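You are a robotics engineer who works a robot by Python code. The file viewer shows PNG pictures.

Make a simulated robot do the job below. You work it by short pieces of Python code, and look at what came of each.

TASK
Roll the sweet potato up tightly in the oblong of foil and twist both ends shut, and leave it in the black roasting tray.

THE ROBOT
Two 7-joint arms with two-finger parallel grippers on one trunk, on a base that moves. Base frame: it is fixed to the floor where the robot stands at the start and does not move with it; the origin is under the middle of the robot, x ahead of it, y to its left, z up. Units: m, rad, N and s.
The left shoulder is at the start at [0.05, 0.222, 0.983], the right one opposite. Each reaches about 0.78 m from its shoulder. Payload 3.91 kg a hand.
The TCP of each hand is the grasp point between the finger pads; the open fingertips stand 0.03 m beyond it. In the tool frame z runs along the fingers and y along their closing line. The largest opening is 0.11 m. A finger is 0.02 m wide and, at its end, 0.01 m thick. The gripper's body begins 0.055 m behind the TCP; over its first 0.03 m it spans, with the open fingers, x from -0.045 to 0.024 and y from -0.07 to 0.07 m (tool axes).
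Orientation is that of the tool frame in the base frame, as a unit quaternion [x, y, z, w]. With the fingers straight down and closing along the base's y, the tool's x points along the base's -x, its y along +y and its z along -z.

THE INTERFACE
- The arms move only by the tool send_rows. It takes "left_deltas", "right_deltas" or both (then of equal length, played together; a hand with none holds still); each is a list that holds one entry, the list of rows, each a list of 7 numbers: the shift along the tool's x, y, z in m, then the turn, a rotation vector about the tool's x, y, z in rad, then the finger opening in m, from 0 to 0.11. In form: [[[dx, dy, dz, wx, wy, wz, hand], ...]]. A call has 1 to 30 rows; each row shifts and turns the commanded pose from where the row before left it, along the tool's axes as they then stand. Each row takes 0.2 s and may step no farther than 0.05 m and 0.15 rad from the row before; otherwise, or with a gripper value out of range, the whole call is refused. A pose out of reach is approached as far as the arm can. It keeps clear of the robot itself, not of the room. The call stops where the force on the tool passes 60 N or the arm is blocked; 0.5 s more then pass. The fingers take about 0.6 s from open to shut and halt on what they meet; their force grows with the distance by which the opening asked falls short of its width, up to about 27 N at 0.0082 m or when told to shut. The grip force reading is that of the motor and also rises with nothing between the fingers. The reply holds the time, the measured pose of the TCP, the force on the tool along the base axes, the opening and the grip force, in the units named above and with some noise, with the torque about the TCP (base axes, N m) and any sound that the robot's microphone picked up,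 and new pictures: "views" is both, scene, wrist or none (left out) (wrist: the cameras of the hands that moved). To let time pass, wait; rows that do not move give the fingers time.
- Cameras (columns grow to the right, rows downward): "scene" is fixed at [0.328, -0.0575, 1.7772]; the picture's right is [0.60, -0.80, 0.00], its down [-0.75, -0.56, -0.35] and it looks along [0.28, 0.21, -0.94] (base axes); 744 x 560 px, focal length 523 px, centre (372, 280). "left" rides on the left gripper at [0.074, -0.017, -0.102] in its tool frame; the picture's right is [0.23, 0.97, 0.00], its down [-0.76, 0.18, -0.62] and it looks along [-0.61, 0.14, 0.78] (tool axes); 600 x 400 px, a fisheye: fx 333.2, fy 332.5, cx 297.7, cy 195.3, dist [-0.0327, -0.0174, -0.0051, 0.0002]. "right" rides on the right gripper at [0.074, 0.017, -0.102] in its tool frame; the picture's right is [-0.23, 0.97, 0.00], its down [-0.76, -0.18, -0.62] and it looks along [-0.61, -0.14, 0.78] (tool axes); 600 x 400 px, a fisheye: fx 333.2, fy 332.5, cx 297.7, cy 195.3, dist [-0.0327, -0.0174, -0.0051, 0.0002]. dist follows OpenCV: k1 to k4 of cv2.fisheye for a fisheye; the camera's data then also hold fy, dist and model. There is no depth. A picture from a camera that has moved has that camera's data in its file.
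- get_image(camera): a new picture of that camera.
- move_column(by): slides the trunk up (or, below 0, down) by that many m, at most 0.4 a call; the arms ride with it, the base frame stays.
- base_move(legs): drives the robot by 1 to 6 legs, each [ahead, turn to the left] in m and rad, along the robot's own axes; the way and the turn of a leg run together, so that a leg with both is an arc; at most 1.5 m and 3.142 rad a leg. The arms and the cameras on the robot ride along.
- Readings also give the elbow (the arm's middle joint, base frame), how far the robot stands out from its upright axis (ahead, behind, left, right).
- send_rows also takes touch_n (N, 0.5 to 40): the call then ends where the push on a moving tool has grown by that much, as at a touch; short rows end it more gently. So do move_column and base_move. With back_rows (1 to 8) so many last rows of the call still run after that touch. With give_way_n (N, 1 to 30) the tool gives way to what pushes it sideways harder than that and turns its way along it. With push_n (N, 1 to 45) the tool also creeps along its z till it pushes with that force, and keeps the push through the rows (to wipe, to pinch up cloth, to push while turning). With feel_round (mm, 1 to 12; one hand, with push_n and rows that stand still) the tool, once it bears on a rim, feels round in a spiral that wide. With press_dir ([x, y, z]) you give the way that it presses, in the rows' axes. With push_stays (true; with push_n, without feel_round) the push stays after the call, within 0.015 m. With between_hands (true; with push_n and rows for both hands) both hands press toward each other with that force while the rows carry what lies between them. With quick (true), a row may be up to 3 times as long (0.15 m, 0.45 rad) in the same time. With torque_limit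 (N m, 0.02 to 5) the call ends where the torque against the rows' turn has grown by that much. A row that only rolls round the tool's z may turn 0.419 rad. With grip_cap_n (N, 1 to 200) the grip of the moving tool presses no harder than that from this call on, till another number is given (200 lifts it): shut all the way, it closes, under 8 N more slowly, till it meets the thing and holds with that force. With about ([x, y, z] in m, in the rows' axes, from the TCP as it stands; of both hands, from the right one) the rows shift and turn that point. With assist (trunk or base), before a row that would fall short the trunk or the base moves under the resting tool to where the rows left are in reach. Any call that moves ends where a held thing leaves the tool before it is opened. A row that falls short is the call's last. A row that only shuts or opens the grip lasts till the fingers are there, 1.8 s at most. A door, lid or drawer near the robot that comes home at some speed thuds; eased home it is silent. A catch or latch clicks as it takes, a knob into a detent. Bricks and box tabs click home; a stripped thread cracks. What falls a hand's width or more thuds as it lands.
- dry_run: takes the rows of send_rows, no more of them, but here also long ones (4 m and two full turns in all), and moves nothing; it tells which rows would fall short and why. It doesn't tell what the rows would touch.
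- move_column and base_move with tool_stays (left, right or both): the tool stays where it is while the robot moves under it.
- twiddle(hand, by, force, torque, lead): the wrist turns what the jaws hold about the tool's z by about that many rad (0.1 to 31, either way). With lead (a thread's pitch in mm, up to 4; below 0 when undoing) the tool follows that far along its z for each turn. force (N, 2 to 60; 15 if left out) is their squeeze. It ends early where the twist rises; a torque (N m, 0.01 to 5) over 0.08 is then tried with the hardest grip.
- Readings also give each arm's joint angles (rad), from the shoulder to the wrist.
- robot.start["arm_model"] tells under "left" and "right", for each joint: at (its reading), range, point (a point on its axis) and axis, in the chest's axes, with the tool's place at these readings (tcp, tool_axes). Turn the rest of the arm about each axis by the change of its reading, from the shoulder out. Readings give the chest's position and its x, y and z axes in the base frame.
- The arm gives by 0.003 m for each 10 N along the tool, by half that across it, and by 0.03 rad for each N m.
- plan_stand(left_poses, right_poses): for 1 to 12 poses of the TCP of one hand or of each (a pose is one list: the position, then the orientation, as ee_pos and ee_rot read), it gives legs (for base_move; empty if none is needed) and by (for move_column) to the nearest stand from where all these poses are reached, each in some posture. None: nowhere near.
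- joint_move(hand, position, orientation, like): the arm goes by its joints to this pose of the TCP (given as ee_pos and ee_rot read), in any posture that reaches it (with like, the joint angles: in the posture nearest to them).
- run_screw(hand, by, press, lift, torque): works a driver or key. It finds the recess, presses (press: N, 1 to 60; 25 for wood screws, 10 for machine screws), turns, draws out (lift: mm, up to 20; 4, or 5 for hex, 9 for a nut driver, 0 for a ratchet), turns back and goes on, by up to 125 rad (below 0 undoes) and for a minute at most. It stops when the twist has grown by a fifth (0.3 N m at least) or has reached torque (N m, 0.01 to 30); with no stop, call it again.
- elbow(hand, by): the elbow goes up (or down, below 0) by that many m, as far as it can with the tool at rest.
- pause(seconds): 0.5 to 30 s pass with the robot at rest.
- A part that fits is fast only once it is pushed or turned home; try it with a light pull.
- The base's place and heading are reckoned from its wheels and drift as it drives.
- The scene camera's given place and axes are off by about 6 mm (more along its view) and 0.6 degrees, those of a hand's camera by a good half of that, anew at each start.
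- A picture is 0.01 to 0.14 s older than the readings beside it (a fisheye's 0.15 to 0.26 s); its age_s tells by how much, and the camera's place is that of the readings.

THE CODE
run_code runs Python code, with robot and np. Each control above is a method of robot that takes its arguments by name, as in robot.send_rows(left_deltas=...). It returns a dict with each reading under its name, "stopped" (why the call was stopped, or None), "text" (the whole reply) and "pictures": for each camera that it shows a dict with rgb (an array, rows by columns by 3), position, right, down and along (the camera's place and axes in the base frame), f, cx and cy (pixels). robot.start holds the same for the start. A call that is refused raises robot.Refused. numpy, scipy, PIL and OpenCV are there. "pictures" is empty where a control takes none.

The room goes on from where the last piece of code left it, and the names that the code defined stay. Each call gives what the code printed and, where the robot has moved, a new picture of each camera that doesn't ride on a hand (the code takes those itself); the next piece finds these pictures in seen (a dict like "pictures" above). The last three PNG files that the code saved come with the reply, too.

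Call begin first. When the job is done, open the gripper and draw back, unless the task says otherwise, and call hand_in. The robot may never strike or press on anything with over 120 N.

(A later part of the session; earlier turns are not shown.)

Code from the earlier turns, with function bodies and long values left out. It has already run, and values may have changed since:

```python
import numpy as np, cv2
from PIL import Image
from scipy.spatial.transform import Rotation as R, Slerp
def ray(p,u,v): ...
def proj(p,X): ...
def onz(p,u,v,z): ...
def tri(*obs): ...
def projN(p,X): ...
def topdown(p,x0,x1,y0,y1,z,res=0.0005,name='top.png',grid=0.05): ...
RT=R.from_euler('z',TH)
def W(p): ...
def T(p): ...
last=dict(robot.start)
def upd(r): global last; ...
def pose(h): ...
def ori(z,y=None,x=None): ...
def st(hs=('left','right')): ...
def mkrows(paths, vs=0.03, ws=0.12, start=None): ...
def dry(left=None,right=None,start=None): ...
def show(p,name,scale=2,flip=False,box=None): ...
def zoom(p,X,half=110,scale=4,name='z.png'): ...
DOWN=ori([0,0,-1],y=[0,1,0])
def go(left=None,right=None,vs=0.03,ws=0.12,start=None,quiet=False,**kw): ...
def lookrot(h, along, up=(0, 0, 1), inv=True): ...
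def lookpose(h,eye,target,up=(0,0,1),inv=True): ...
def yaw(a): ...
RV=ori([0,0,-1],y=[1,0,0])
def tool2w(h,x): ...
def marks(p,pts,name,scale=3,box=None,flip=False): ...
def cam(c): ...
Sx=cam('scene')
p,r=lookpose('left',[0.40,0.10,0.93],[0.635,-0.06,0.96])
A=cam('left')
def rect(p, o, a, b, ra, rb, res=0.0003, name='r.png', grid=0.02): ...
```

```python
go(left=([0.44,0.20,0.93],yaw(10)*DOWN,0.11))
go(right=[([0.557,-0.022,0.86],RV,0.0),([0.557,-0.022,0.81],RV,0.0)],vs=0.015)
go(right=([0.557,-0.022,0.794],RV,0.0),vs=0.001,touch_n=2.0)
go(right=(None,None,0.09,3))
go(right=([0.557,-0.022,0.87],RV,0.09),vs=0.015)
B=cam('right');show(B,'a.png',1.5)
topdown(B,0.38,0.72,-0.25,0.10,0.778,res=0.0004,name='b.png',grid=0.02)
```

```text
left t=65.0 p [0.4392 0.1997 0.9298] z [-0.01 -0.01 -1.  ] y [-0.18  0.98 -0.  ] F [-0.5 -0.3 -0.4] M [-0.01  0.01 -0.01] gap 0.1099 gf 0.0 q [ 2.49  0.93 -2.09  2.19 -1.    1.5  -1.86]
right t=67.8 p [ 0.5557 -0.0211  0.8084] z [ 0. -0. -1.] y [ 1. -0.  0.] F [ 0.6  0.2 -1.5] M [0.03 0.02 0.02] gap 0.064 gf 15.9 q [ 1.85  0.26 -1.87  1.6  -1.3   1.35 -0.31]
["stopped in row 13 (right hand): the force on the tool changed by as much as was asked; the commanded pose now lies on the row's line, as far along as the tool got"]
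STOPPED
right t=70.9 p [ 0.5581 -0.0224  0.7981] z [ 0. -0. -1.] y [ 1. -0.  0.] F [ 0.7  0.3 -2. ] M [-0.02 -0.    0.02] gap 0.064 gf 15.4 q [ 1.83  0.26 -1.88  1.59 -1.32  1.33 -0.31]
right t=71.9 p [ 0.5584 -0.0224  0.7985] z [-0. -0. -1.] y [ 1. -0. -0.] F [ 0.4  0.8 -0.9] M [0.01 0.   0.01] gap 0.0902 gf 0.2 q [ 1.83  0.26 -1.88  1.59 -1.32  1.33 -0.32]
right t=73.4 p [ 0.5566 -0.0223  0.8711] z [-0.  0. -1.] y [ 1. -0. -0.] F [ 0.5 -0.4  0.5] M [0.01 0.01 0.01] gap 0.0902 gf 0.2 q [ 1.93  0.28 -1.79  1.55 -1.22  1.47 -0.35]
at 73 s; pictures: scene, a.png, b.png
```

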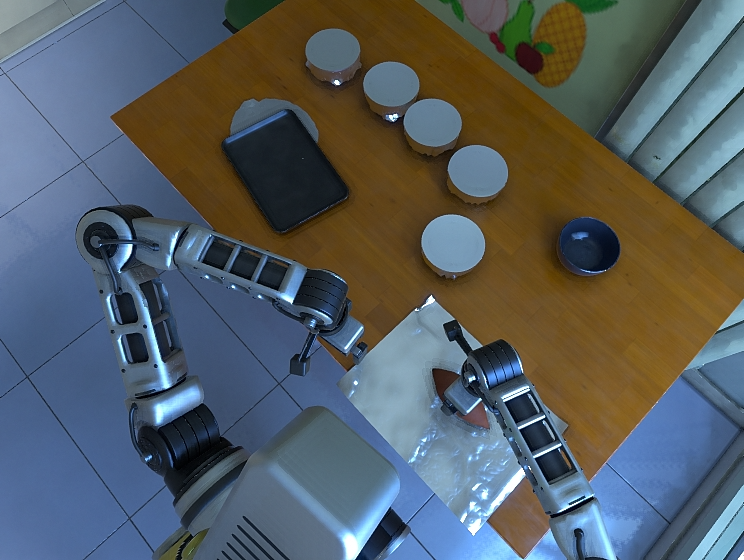

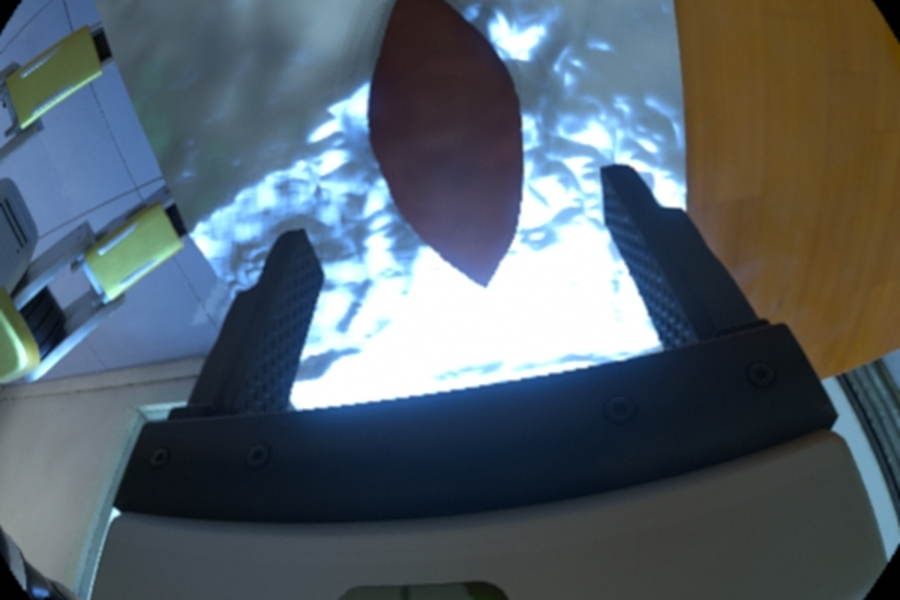

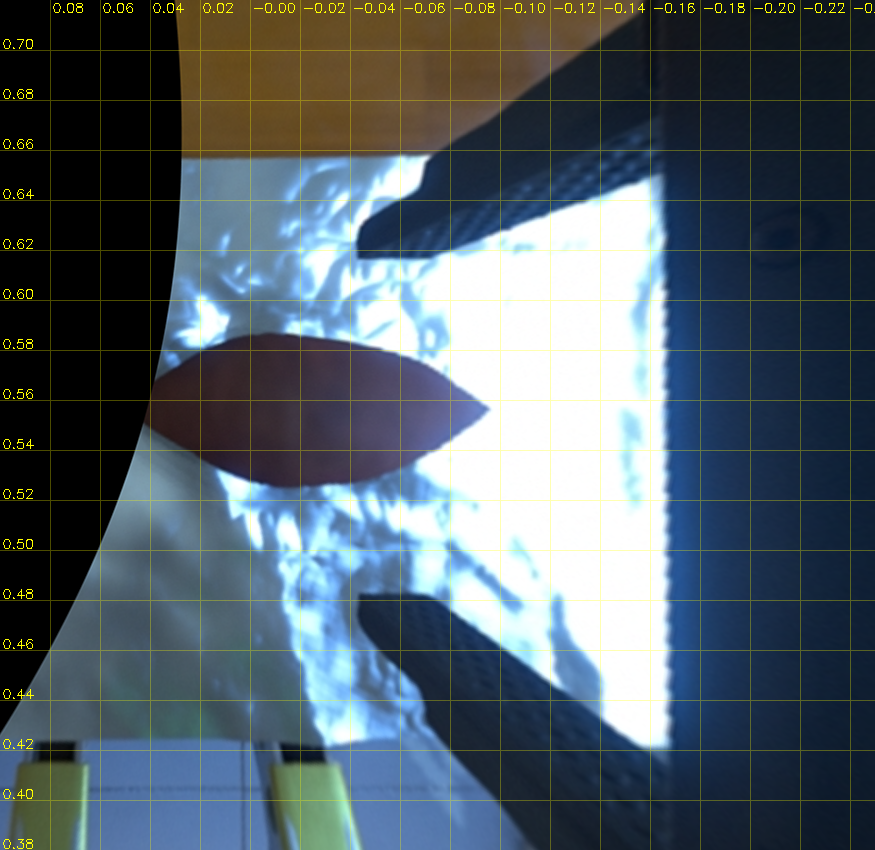

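```python
from scipy.optimize import least_squares
AM=robot.start['arm_model']
def fk(h,q):
    m=AM[h];Rm=np.eye(3);t=np.zeros(3);pts=[]
    for i in range(7):
        a=np.array(m['axis'][i]);p=np.array(m['point'][i]);pts.append(Rm@p+t)
        Ri=R.from_rotvec(a/np.linalg.norm(a)*(q[i]-m['at'][i])).as_matrix()
        t=t+Rm@(p-Ri@p);Rm=Rm@Ri
    return Rm@np.array(m['tcp'])+t,R.from_matrix(Rm@np.array(m['tool_axes']).T),pts
def chest(dz=0,du=0,dv=0):
    c=T(last['chest position'])+[du,dv,dz];Rc=RT.inv()*R.from_matrix(np.array(last['chest axes']).T);return c,Rc
def ik(h,p,r,q0,ch=None,w=0.02):
    c,Rc=ch or chest();pl=Rc.inv().apply(np.array(p)-c);rl=Rc.inv()*r
    lo,hi=np.array(AM[h]['range']).T
    def f(q):
        a,b,_=fk(h,q);return np.r_[(a-pl)*10,(b.inv()*rl).as_rotvec(),w*(q-q0)]
    s=least_squares(f,np.clip(q0,lo+1e-3,hi-1e-3),bounds=(lo,hi));e=f(s.x)
    return s.x,np.linalg.norm(e[:3])/10,np.linalg.norm(e[3:6]),c+Rc.apply(fk(h,s.x)[2][3])
for h in ('left','right'):
    a,b,_=fk(h,last[h+'_joint angles']);c,Rc=chest();print(c+Rc.apply(a),pose(h)[0])
SG={'left':1,'right':-1}
def edgerot(h,psi,beta,camout=True):
    ps,be=np.radians([psi,beta]);d=np.array([-np.cos(ps),0,np.sin(ps)]);n=np.array([np.sin(ps),0,np.cos(ps)])
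    z=-np.cos(be)*d+np.sin(be)*np.array([0,-SG[h],0])
    r=ori(z,y=n)
    if (r.as_matrix()[1,0]*SG[h]>0)!=camout: r=ori(z,y=-n)
    return r
VC=-0.022
seq=[((0.42,0.75),25),((0.45,0.82),60),((0.52,0.865),90),((0.57,0.855),120),((0.60,0.83),140)]
for dz in (0.05,0.15):
  for camout in (True,False):
    for h in ('left','right'):
        q=np.array(last[h+'_joint angles']);q[6]=2.5 if camout else -0.5
        print(dz,camout,h)
        for (u,z),psi in seq:
            r=edgerot(h,psi,40,camout);p=np.array([u,VC+SG[h]*0.10,z])-0.03*r.as_matrix()[:,2]
            q,e1,e2,el=ik(h,p,r,q,chest(dz));print('  ',psi,np.round(q,2),round(e1,3),round(e2,2),np.round(el,2))
```

```text
[0.4386 0.1988 0.9308] [0.4391 0.1994 0.93  ]
[ 0.5577 -0.0226  0.8707] [ 0.5566 -0.0223  0.8711]
0.05 True left
   25 [ 1.24  1.   -2.46  2.46 -1.01 -1.01  0.63] 0.0 0.0 [0.33 0.46 0.96]
   60 [ 2.16  0.99 -2.57  2.51  0.51 -0.33  0.35] 0.003 0.05 [0.32 0.46 1.11]
   90 [ 1.8   0.95 -1.85  2.    2.11 -0.86 -0.75] 0.0 0.0 [0.35 0.45 1.07]
   120 [ 1.62  0.64 -1.76  1.32  2.5  -1.37 -0.86] 0.0 0.0 [0.42 0.38 1.04]
   140 [ 1.45  0.31 -1.74  0.64  2.63 -1.81 -0.89] 0.0 0.0 [0.46 0.29 1.  ]
0.05 True right
   25 [ 1.15  1.28 -2.34  2.44 -1.18 -0.75  0.71] 0.0 0.0 [ 0.25 -0.5   0.98]
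   60 [ 1.55  1.4  -1.89  2.51 -1.95  0.53  2.56] 0.001 0.03 [ 0.24 -0.51  1.03]
   90 [ 1.62  1.08 -1.62  1.98 -1.07  1.02  2.33] 0.0 0.0 [ 0.33 -0.48  1.04]
   120 [ 1.52  0.72 -1.6   1.31 -0.74  1.49  2.28] 0.0 0.0 [ 0.4  -0.41  1.02]
   140 [ 1.41  0.37 -1.61  0.61 -0.64  1.9   2.23] 0.0 0.0 [ 0.45 -0.31  0.99]
0.05 False left
   25 [-0.61  0.73 -0.37  2.46 -2.86  0.34 -1.25] 0.0 0.0 [0.05 0.41 0.84]
   60 [ 0.19  0.8  -0.37  2.51 -2.07  1.26 -0.77] 0.003 0.05 [0.23 0.43 0.83]
   90 [ 0.73  0.57 -0.46  2.   -1.66  1.7  -0.55] 0.0 0.0 [0.35 0.37 0.86]
   120 [ 0.95  0.36 -0.53  1.32 -1.49  1.95 -0.54] 0.0 0.0 [0.41 0.32 0.88]
   140 [ 1.2   0.24 -0.87  0.64 -1.25  2.01 -0.71] 0.0 0.0 [0.45 0.28 0.94]
0.05 False right
   25 [-0.74  0.82 -0.17  2.44 -2.48  0.23 -1.52] 0.0 0.0 [ 0.04 -0.44  0.87]
   60 [ 0.03  1.02 -0.2   2.51 -1.91  1.08 -0.86] 0.002 0.03 [ 0.19 -0.47  0.87]
   90 [ 0.72  0.72 -0.44  1.98 -1.54  1.66 -0.64] 0.0 0.0 [ 0.33 -0.41  0.87]
   120 [ 0.97  0.47 -0.56  1.31 -1.41  1.96 -0.61] 0.0 0.0 [ 0.4  -0.35  0.9 ]
   140 [ 1.26  0.34 -1.09  0.62 -1.06  2.01 -0.8 ] 0.0 0.0 [ 0.44 -0.31  0.96]
0.15 True left
   25 [ 0.9   0.89 -2.28  2.09 -1.22 -0.98  0.8 ] 0.0 0.0 [0.32 0.44 1.  ]
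   60 [ 1.74  0.87 -2.57  2.36 -0.28 -0.48  0.9 ] 0.0 0.0 [0.37 0.44 1.15]
   90 [ 1.39  0.94 -1.69  1.94  1.85 -0.8  -0.78] 0.0 0.0 [0.36 0.45 1.1 ]
   120 [ 1.31  0.6  -1.57  1.22  2.28 -1.35 -0.94] 0.0 0.0 [0.42 0.37 1.07]
   140 [ 1.24  0.08 -1.54  0.16  2.34 -1.89 -1.14] 0.002 0.03 [0.45 0.22 1.04]
0.15 True right
   25 [ 0.76  1.08 -2.1   2.08 -1.41 -0.81  0.91] 0.0 0.0 [ 0.27 -0.48  1.01]
   60 [ 1.75  1.11 -2.57  2.35 -0.15 -0.3   0.61] 0.0 0.0 [ 0.31 -0.49  1.14]
   90 [ 1.43  1.04 -1.74  1.92  1.97 -0.82 -0.95] 0.0 0.0 [ 0.33 -0.47  1.11]
   120 [ 1.35  0.67 -1.66  1.2   2.35 -1.38 -1.03] 0.0 0.0 [ 0.41 -0.39  1.08]
   140 [ 1.24  0.15 -1.63  0.16  2.4  -1.93 -1.2 ] 0.002 0.04 [ 0.45 -0.25  1.04]
0.15 False left
   25 [ 0.9   0.88 -2.29  2.09 -1.21 -0.98 -2.34] 0.0 0.0 [0.32 0.44 1.  ]
   60 [ 1.74  0.87 -2.57  2.36 -0.28 -0.48 -2.24] 0.0 0.0 [0.37 0.44 1.15]
   90 [ 2.04  0.69 -2.57  2.12  1.19 -0.11 -3.  ] 0.006 0.24 [0.39 0.4  1.23]
   120 [ 1.5   0.78 -1.79  1.84  1.57 -0.79 -3.  ] 0.016 0.68 [0.39 0.42 1.11]
   140 [ 0.87  0.46 -0.81  1.3   1.57 -1.55 -3.  ] 0.024 0.78 [0.39 0.34 0.97]
0.15 False right
   25 [ 0.76  1.08 -2.11  2.08 -1.41 -0.81 -2.23] 0.0 0.0 [ 0.27 -0.48  1.01]
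   60 [ 1.75  1.11 -2.57  2.35 -0.15 -0.3  -2.53] 0.0 0.0 [ 0.31 -0.49  1.14]
   90 [ 2.04  0.86 -2.57  2.17  1.08 -0.19 -3.  ] 0.009 0.32 [ 0.36 -0.44  1.21]
   120 [ 2.01  0.67 -2.57  1.96  1.54 -0.17 -3.  ] 0.016 0.74 [ 0.39 -0.4   1.22]
   140 [ 0.84  0.52 -0.74  1.3   1.57 -1.61 -3.  ] 0.026 0.83 [ 0.38 -0.36  0.97]
at 73 s; pictures: none, as the robot has not moved
```

```python
go(right=([0.52,-0.20,0.92],RV,0.07),left=([0.50,0.18,0.93],yaw(10)*DOWN,0.07))
r=upd(robot.move_column(by=0.04))
r=upd(robot.base_move(legs=[[-0.04,0]]));print(r['robot x, y, heading'],T(r['chest position']))
pl=pose('left')[0];pr=pose('right')[0]
go(left=[(pl,yaw(a)*DOWN) for a in (95,180,270)],right=[(pr,yaw(-a)*RV) for a in (60,120,180)],ws=0.15)
def epose(h,u,z,psi,beta=40,dv=0.10,off=0.0):
    r=edgerot(h,psi,beta);ps=np.radians(psi);n=np.array([np.sin(ps),0,np.cos(ps)])
    return np.array([u,VC+SG[h]*dv,z])-0.03*r.as_matrix()[:,2]+off*n,r
seq=[(0.40,0.80,70),(0.38,0.75,40),(0.425,0.75,40),(0.45,0.82,60),(0.52,0.865,90),(0.57,0.855,115),(0.60,0.83,125)]
dry(left=[epose('left',*s) for s in seq],right=[epose('right',*s) for s in seq])
```

```text
left t=75.3 p [0.5001 0.1817 0.9307] z [-0.   -0.01 -1.  ] y [-0.18  0.98 -0.01] F [-0.5  0.6  0.5] M [-0.   -0.03  0.  ] gap 0.0699 gf 0.1 q [ 2.36  0.78 -2.06  1.96 -1.03  1.48 -1.95]
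right t=75.3 p [ 0.5189 -0.1998  0.9172] z [ 0.01 -0.   -1.  ] y [1.   0.   0.01] F [-0.7  0.8 -0.3] M [-0.02  0.01 -0.01] gap 0.0703 gf 0.1 q [ 2.08  0.86 -1.78  1.91 -1.22  1.63 -0.55]
[0.0793, -0.0159, -0.166] [ 0.0792 -0.0008  1.0218]
left t=84.6 p [0.4605 0.1808 0.9708] z [ 0. -0. -1.] y [ 1. -0.  0.] F [ 0.6  0.3 -0.6] M [-0.03 -0.01  0.  ] gap 0.0699 gf 0.1 q [ 2.5   0.71 -2.24  1.96 -0.94  1.38  2.52]
right t=84.6 p [ 0.4812 -0.2002  0.9588] z [-0.  0. -1.] y [-1.  0.  0.] F [0.5 0.3 0. ] M [ 0.02 -0.04  0.04] gap 0.0703 gf 0.0 q [ 2.38  0.76 -2.17  1.89 -1.03  1.43  2.49]
left hand would fall short: row 2, 3 (row 2: joint 4, 7 at its end (1 is at the shoulder); short by 0.061 m and 0.489 rad; another posture of the arm reaches the last pose; with assist the robot looks for a place from which the rows are in reach)
right hand would fall short: row 2, 3 (row 2: joint 4 at its end (1 is at the shoulder); short by 0.056 m and 0.454 rad; another posture of the arm reaches the last pose; with assist the robot looks for a place from which the rows are in reach)
at 85 s; pictures: scene
```

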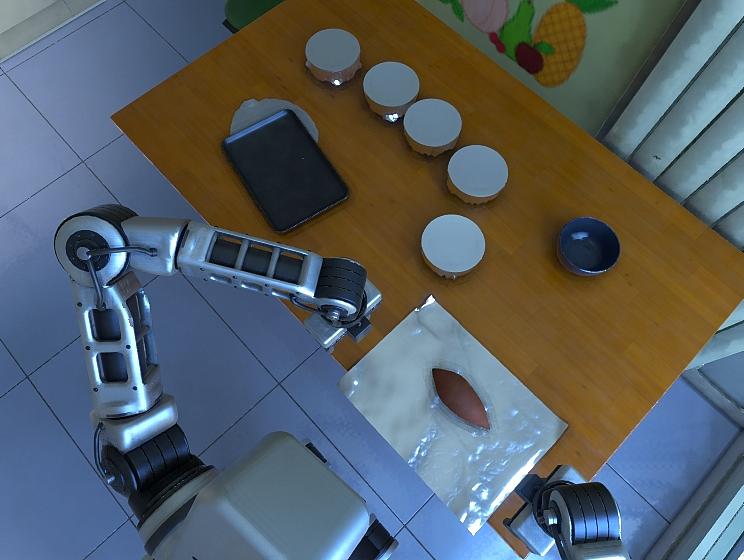

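```python
r=upd(robot.base_move(legs=[[-0.09,0]]));print(r['robot x, y, heading'],T(r['chest position']))
st()
seq=[(0.37,0.84,70),(0.37,0.75,35),(0.425,0.75,35),(0.45,0.82,60),(0.50,0.86,80)]
dry(left=[epose('left',*s) for s in seq],right=[epose('right',*s) for s in seq])
for h in ('left','right'):
    q=np.array(last[h+'_joint angles'])
    for s in seq:
        q,e1,e2,el=ik(h,*epose(h,*s),q);print(h,s,np.round(q,2),round(e1,3),round(e2,2),np.round(el,2))
```

```text
[-0.0093, -0.0007, -0.169] [-0.0088 -0.0012  1.0223]
left t=85.9 p [0.3739 0.1823 0.9711] z [ 0. -0. -1.] y [ 1. -0.  0.] F [0.3 0.4 0.6] M [ 0.01 -0.04 -0.01] gap 0.0699 gf 0.1 q [ 2.5   0.71 -2.24  1.95 -0.94  1.38  2.51]
right t=85.9 p [ 0.3931 -0.2003  0.9564] z [-0.  0. -1.] y [-1. -0.  0.] F [0.1 0.8 0. ] M [-0.02 -0.01  0.01] gap 0.0703 gf 0.1 q [ 2.38  0.76 -2.17  1.89 -1.03  1.43  2.48]
every row is in reach
left (0.37, 0.84, 70) [ 2.11  1.   -2.28  2.31 -1.54  0.44  2.66] 0.0 0.0 [0.2  0.46 1.1 ]
left (0.37, 0.75, 35) [ 0.16  1.01 -0.82  2.36 -2.86  0.54  2.54] 0.0 0.01 [0.08 0.47 0.86]
left (0.425, 0.75, 35) [ 0.37  0.96 -0.9   2.2  -2.68  0.51  2.44] 0.0 0.0 [0.12 0.46 0.86]
left (0.45, 0.82, 60) [ 0.78  0.86 -0.82  2.09 -1.91  1.03  2.34] 0.0 0.0 [0.19 0.44 0.89]
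left (0.5, 0.86, 80) [ 1.06  0.64 -0.81  1.64 -1.59  1.4   2.31] 0.0 0.0 [0.26 0.39 0.91]
right (0.37, 0.84, 70) [ 2.09  1.19 -2.25  2.3  -1.37  0.55  2.37] 0.0 0.0 [ 0.16 -0.49  1.07]
right (0.37, 0.75, 35) [ 0.15  1.2  -0.81  2.35 -2.86  0.36  2.63] 0.0 0.01 [ 0.07 -0.5   0.91]
right (0.425, 0.75, 35) [ 0.43  1.13 -0.97  2.19 -2.62  0.35  2.47] 0.0 0.0 [ 0.11 -0.49  0.9 ]
right (0.45, 0.82, 60) [ 0.8   1.03 -0.86  2.08 -1.74  0.93  2.22] 0.0 0.0 [ 0.17 -0.47  0.92]
right (0.5, 0.86, 80) [ 1.1   0.77 -0.87  1.63 -1.47  1.36  2.22] 0.0 0.0 [ 0.25 -0.42  0.93]
at 86 s; pictures: scene
```

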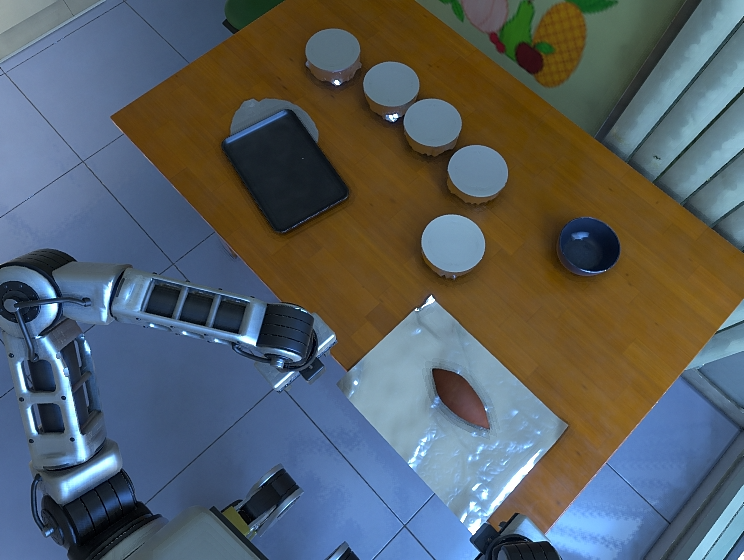

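```python
seq=[(0.36,0.85,70),(0.36,0.76,40)]
go(left=[(*epose('left',*s),0.06) for s in seq],right=[(*epose('right',*s),0.06) for s in seq],vs=0.02,ws=0.08)
A=cam('left');B=cam('right');show(A,'a.png',1.7);show(B,'b.png',1.7)
```

```text
left t=94.9 p [0.3402 0.0984 0.7757] z [ 0.58 -0.64 -0.5 ] y [ 0.64 -0.    0.76] F [ 0.5 -0.2  0. ] M [-0.01 -0.    0.  ] gap 0.0603 gf 0.0 q [-0.21  0.54 -0.26  2.42 -2.44  0.96  1.84]
right t=94.9 p [ 0.3409 -0.1429  0.7741] z [ 0.59  0.64 -0.5 ] y [-0.64 -0.01 -0.77] F [-0.2  0.7  0.1] M [ 0.03  0.01 -0.01] gap 0.0596 gf 0.1 q [-0.27  0.82 -0.19  2.41 -2.26  0.76  1.88]
at 95 s; pictures: scene, a.png, b.png
```

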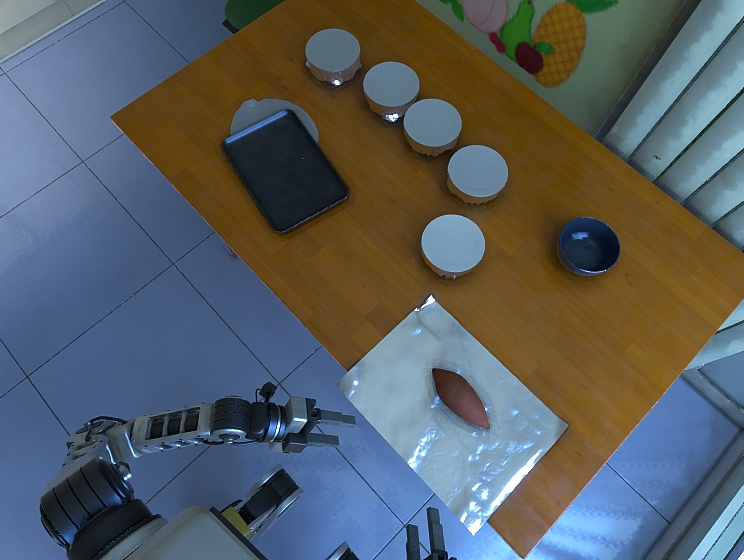

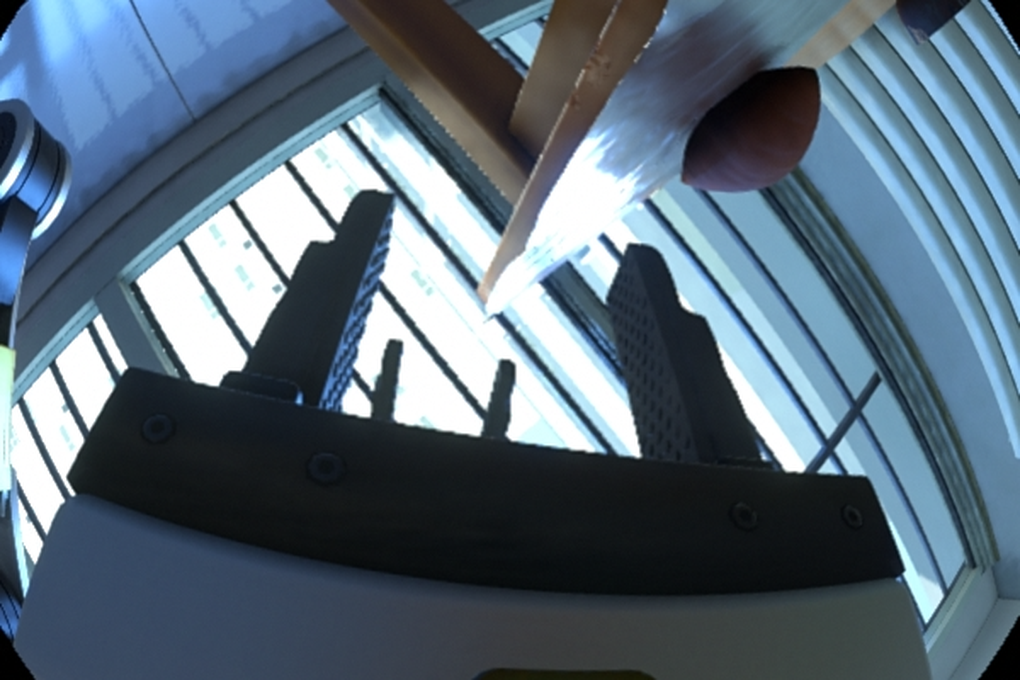

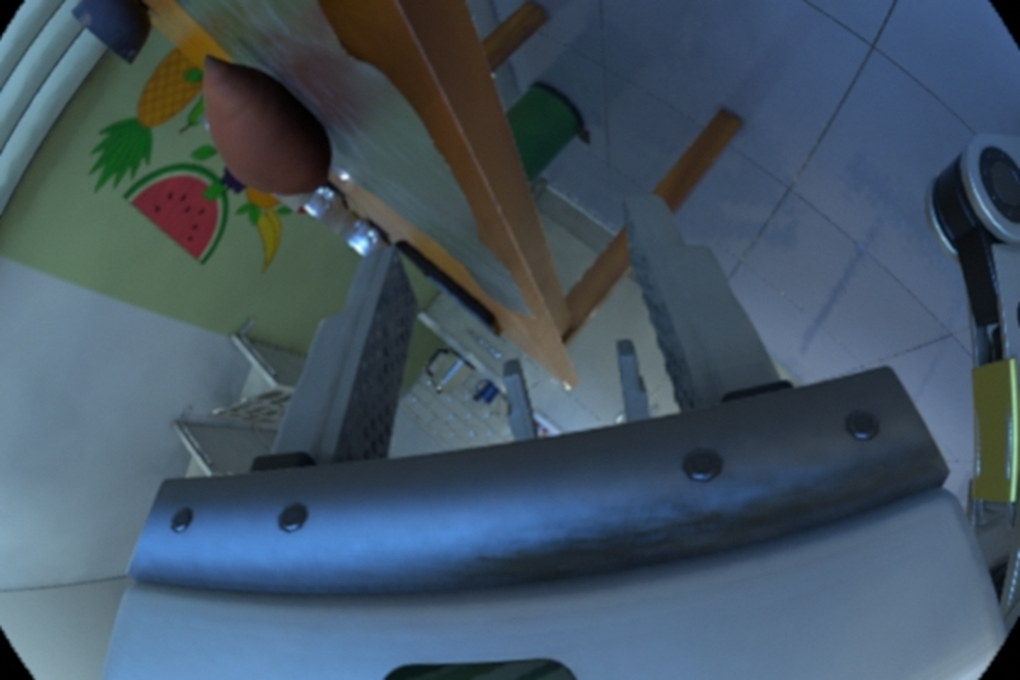

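```python
def upright(p,target,fov=60,W_=1000,H_=700,up=(0,0,1),gamma=0.7):
    a=np.array(target,float)-p['position'];a/=np.linalg.norm(a);d=-np.array(up,float);d=d-a*(d@a);d/=np.linalg.norm(d);r_=np.cross(d,a)
    f=W_/2/np.tan(np.radians(fov/2));U,V=np.meshgrid(np.arange(W_)-W_/2,np.arange(H_)-H_/2)
    P=p['position']+a+U[...,None]/f*r_+V[...,None]/f*d
    u,v=projN(p,P);im=cv2.remap(p['rgb'],u.astype(np.float32),v.astype(np.float32),cv2.INTER_CUBIC)
    im=(255*(im/255.)**gamma).astype(np.uint8)
    return dict(rgb=im,position=p['position'],right=r_,down=d,along=a,f=f,cx=W_/2,cy=H_/2)
def lines(p,ls,name):
    im=np.ascontiguousarray(p['rgb'].copy())
    for a,b,c in ls:
        for s in np.linspace(0,1,19):
            q=proj(p,np.array(a)*(1-s)+np.array(b)*s)
            if np.all(np.abs(q)<5000): cv2.circle(im,(int(q[0]),int(q[1])),2,c,-1)
    Image.fromarray(im).save(name)
ls=[((0.434,-0.206,0.75),(0.434,0.16,0.75),(255,0,0)),((0.402,-0.206,0.75),(0.402,0.16,0.75),(0,255,0)),((0.402,-0.206,0.765),(0.402,0.16,0.765),(0,255,255))]
lines(upright(A,[0.44,-0.0,0.76],70),ls,'a.png');lines(upright(B,[0.44,-0.04,0.76],70),ls,'b.png')
Sx=cam('scene');topdown(Sx,0.30,0.72,-0.30,0.25,0.75,res=0.0005,name='c.png')
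print(A['position'],B['position'])
```

```text
[0.3073 0.2166 0.7804] [ 0.3105 -0.2603  0.7827]
at 95 s; pictures: a.png, b.png, c.png
```

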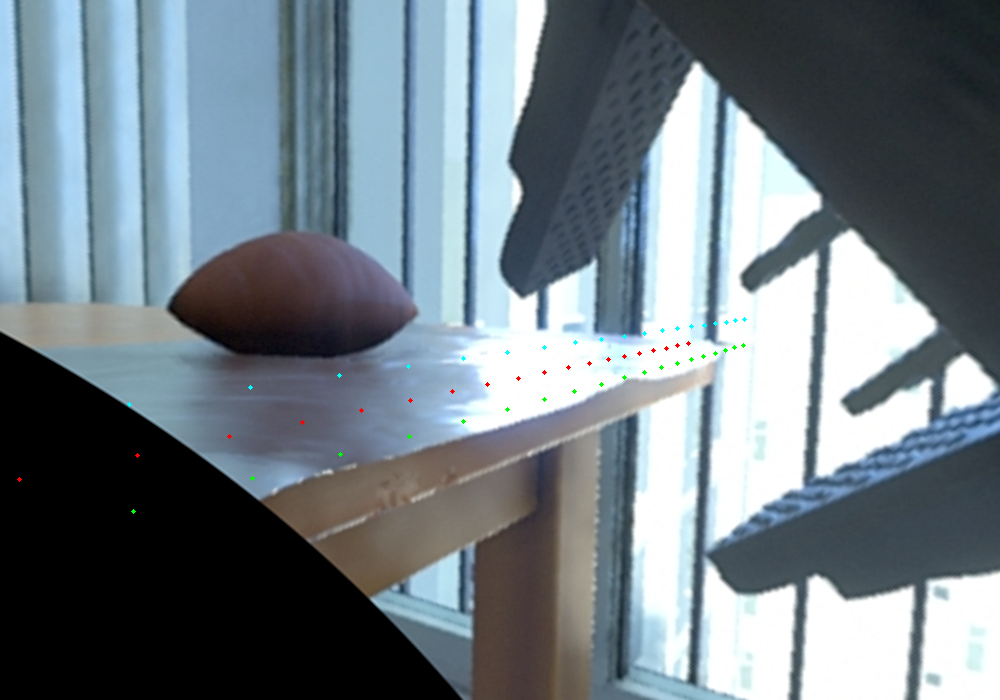

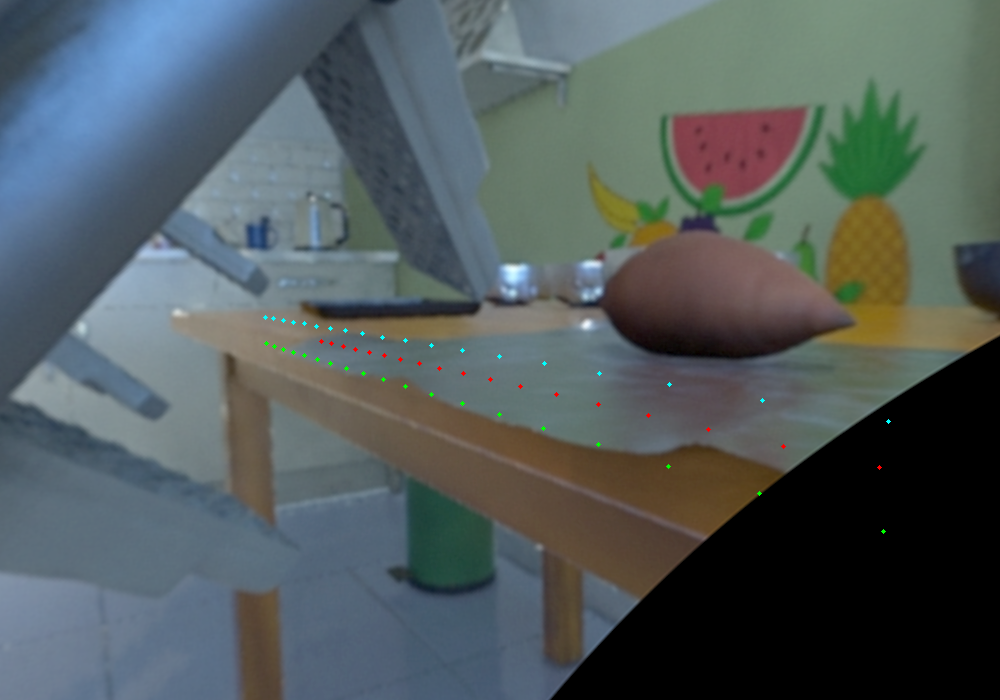

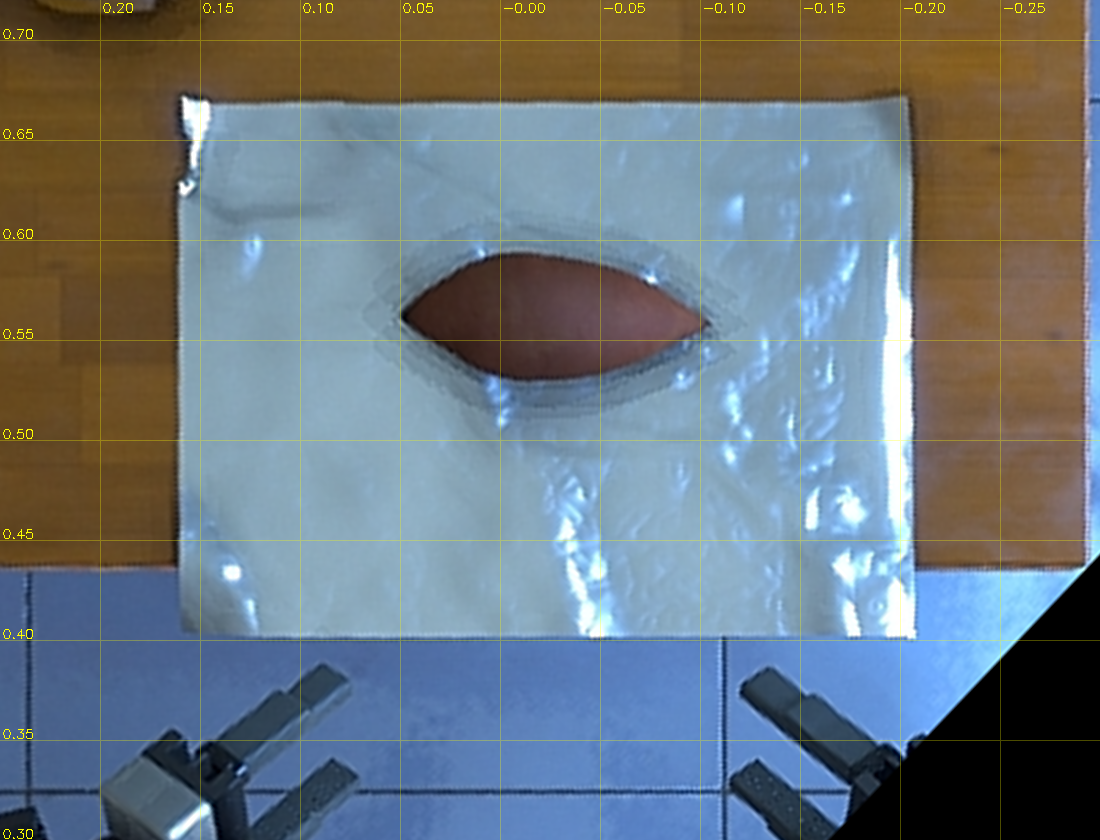

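```python
def both(f,**kw):
    return go(left=f('left'),right=f('right'),**kw)
both(lambda h:[(*epose(h,0.36,0.733,40,off=0.03),0.06),(*epose(h,0.422,0.733,40,off=0.03),0.06),(*epose(h,0.426,0.757,40,off=0.03),0.06)],vs=0.008)
A=cam('left');B=cam('right')
lines(upright(A,[0.43,0.04,0.76],70),[],'a.png');lines(upright(B,[0.43,-0.09,0.76],70),[],'b.png')
```

```text
left t=98.4 p [0.4282 0.0962 0.7943] z [ 0.59 -0.64 -0.49] y [0.64 0.   0.77] F [ 0.4 -0.1 -0.7] M [-0.01  0.04  0.  ] gap 0.0603 gf 0.0 q [ 0.13  0.48 -0.3   2.18 -2.32  1.05  1.83]
right t=98.4 p [ 0.4264 -0.1416  0.7961] z [ 0.59  0.64 -0.49] y [-0.64  0.   -0.77] F [-0.2 -0.1 -0.5] M [0.01 0.   0.01] gap 0.0596 gf 0.2 q [ 0.13  0.73 -0.3   2.17 -2.13  0.89  1.84]
at 98 s; pictures: scene, a.png, b.png
```

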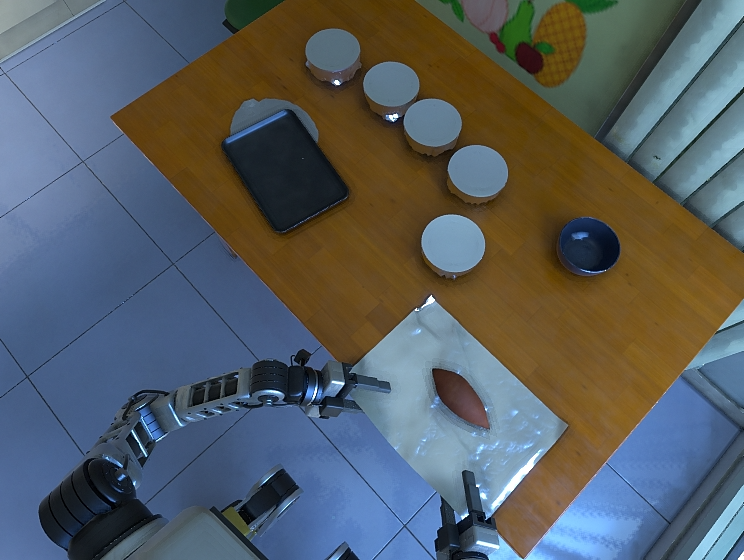

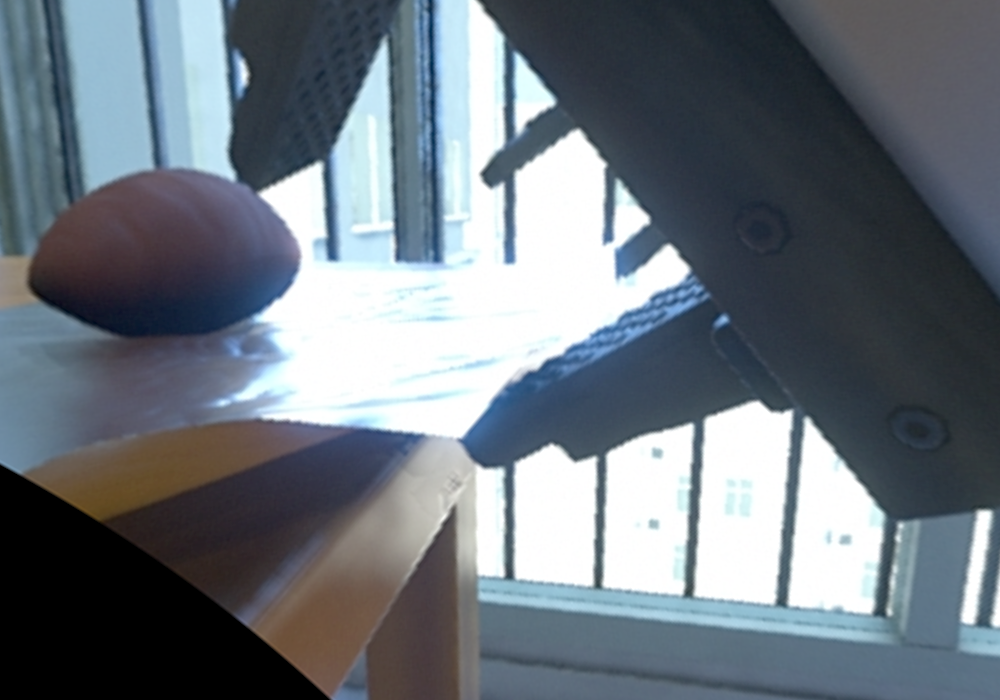

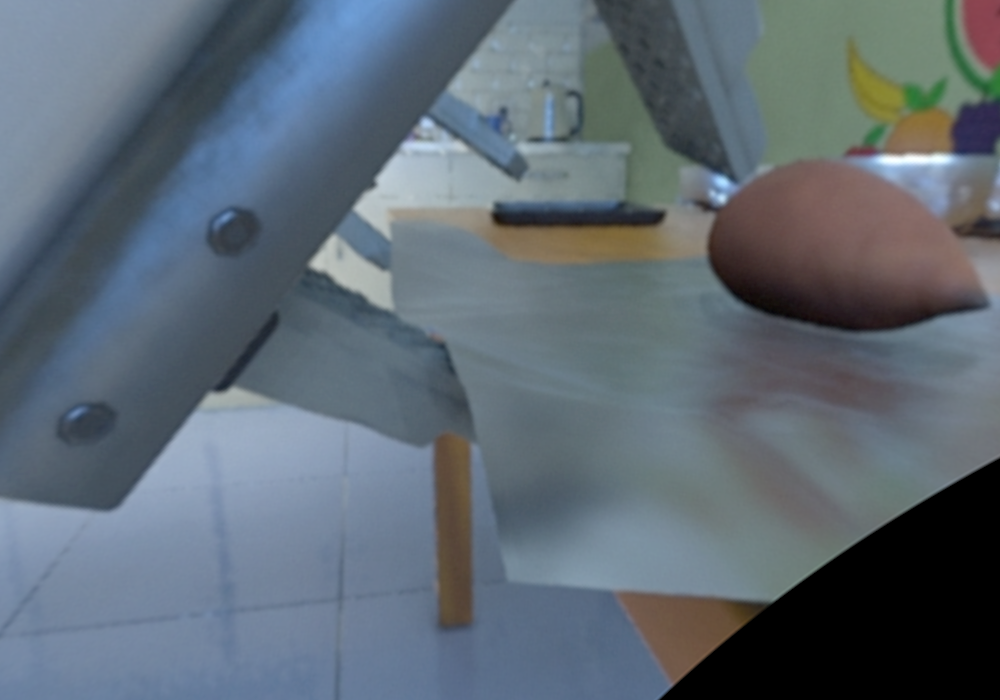

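```python
def padlines(h,s,g):
    return [(tool2w(h,[-0.01,s*g/2,z]),tool2w(h,[0.01,s*g/2,z]),c) for z,c in ((0.03,(255,0,0)),(0.02,(0,255,0)),(0.01,(0,255,255)),(0.0,(255,255,0)))]
lines(upright(A,tool2w('left',[0,-0.03,0.02]),40,gamma=0.8),padlines('left',-1,0.06),'a.png')
lines(upright(B,tool2w('right',[0,0.03,0.02]),40,gamma=0.8),padlines('right',1,0.06),'b.png')
Sx=cam('scene');topdown(Sx,0.33,0.72,-0.30,0.25,0.77,res=0.0005,name='c.png')
```

```text
at 98 s; pictures: a.png, b.png, c.png
```

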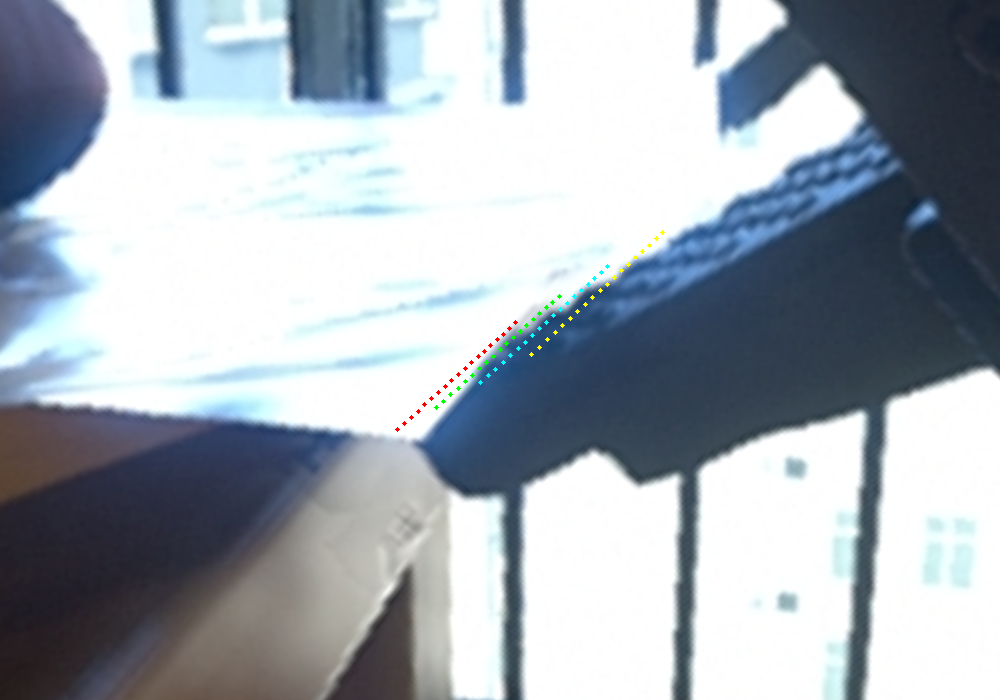

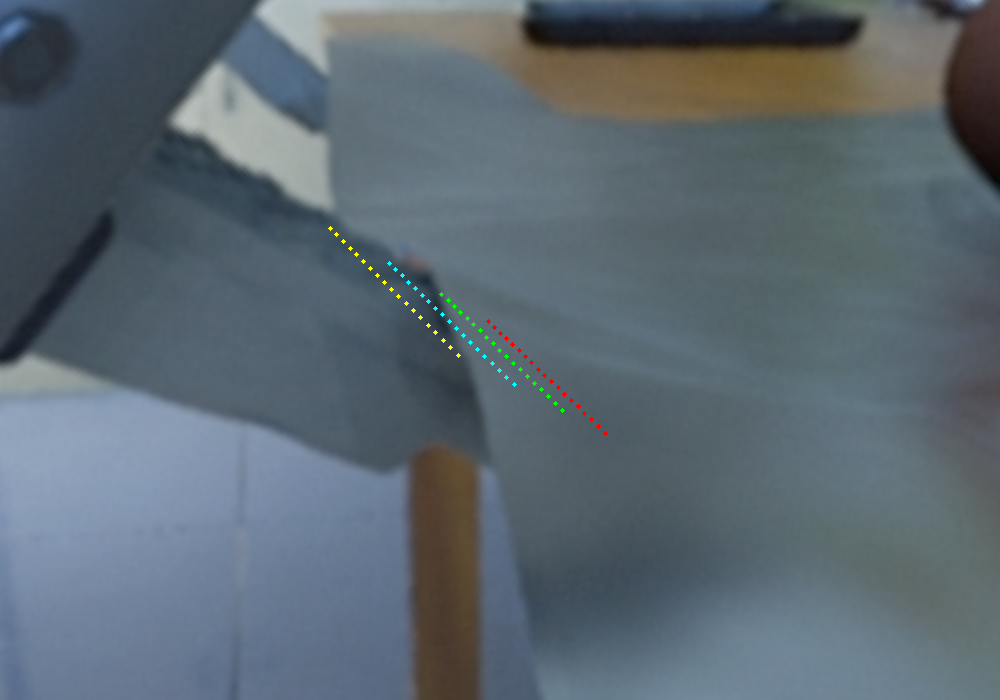

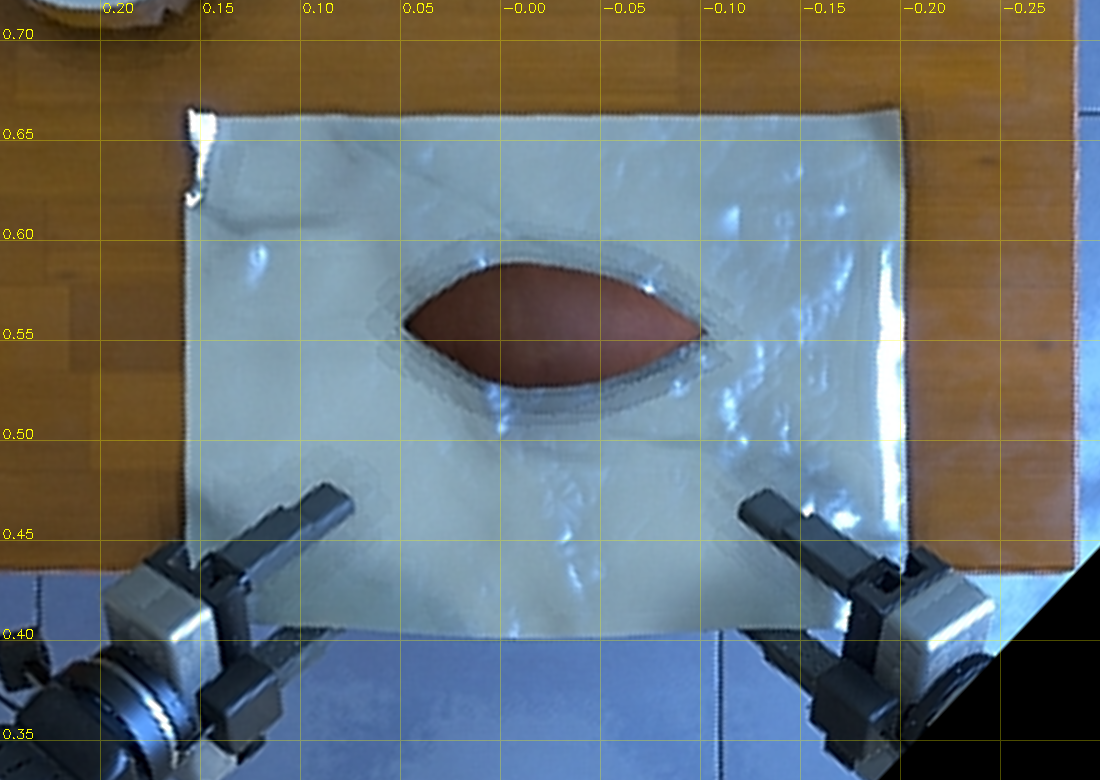

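```python
both(lambda h:[(*epose(h,0.428,0.760,40,off=0.015),0.03,3),(*epose(h,0.429,0.762,40,off=0.004),0.008,4),(*epose(h,0.429,0.762,40),0.0,3),(None,None,0.0,3)],vs=0.008,grip_cap_n=15)
both(lambda h:[(*epose(h,0.445,0.795,48),0.0)],vs=0.008)
A=cam('left');B=cam('right')
lines(upright(A,[0.47,0.0,0.78],75),[],'a.png');lines(upright(B,[0.47,-0.05,0.78],75),[],'b.png')
Sx=cam('scene');topdown(Sx,0.33,0.72,-0.30,0.25,0.77,res=0.0005,name='c.png')
```

```text
left t=101.6 p [0.4113 0.0981 0.7772] z [ 0.59 -0.64 -0.49] y [0.64 0.   0.76] F [ 0.  -0.2 -0.5] M [0.01 0.01 0.02] gap 0.0016 gf 16.4 q [ 0.04  0.49 -0.3   2.2  -2.34  1.    1.8 ]
right t=101.6 p [ 0.4133 -0.1415  0.7773] z [ 0.59  0.64 -0.49] y [-0.64  0.01 -0.77] F [ 0.9  0.9 -0.1] M [-0.   -0.03 -0.05] gap 0.0013 gf 16.2 q [ 0.04  0.74 -0.31  2.19 -2.17  0.82  1.83]
left t=103.1 p [0.4308 0.097  0.811 ] z [ 0.51 -0.64 -0.57] y [0.74 0.   0.67] F [-0.3  0.9 -0.1] M [-0.03 -0.02  0.02] gap 0.0016 gf 16.6 q [ 0.25  0.47 -0.3   2.17 -2.26  1.25  1.95]
right t=103.1 p [ 0.4298 -0.138   0.8111] z [ 0.51  0.64 -0.57] y [-0.75 -0.   -0.67] F [ 1.1 -0.2 -0.5] M [-0.02 -0.01  0.  ] gap 0.0013 gf 16.1 q [ 0.26  0.74 -0.33  2.16 -2.06  1.06  1.97]
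at 103 s; pictures: scene, a.png, b.png, c.png
```

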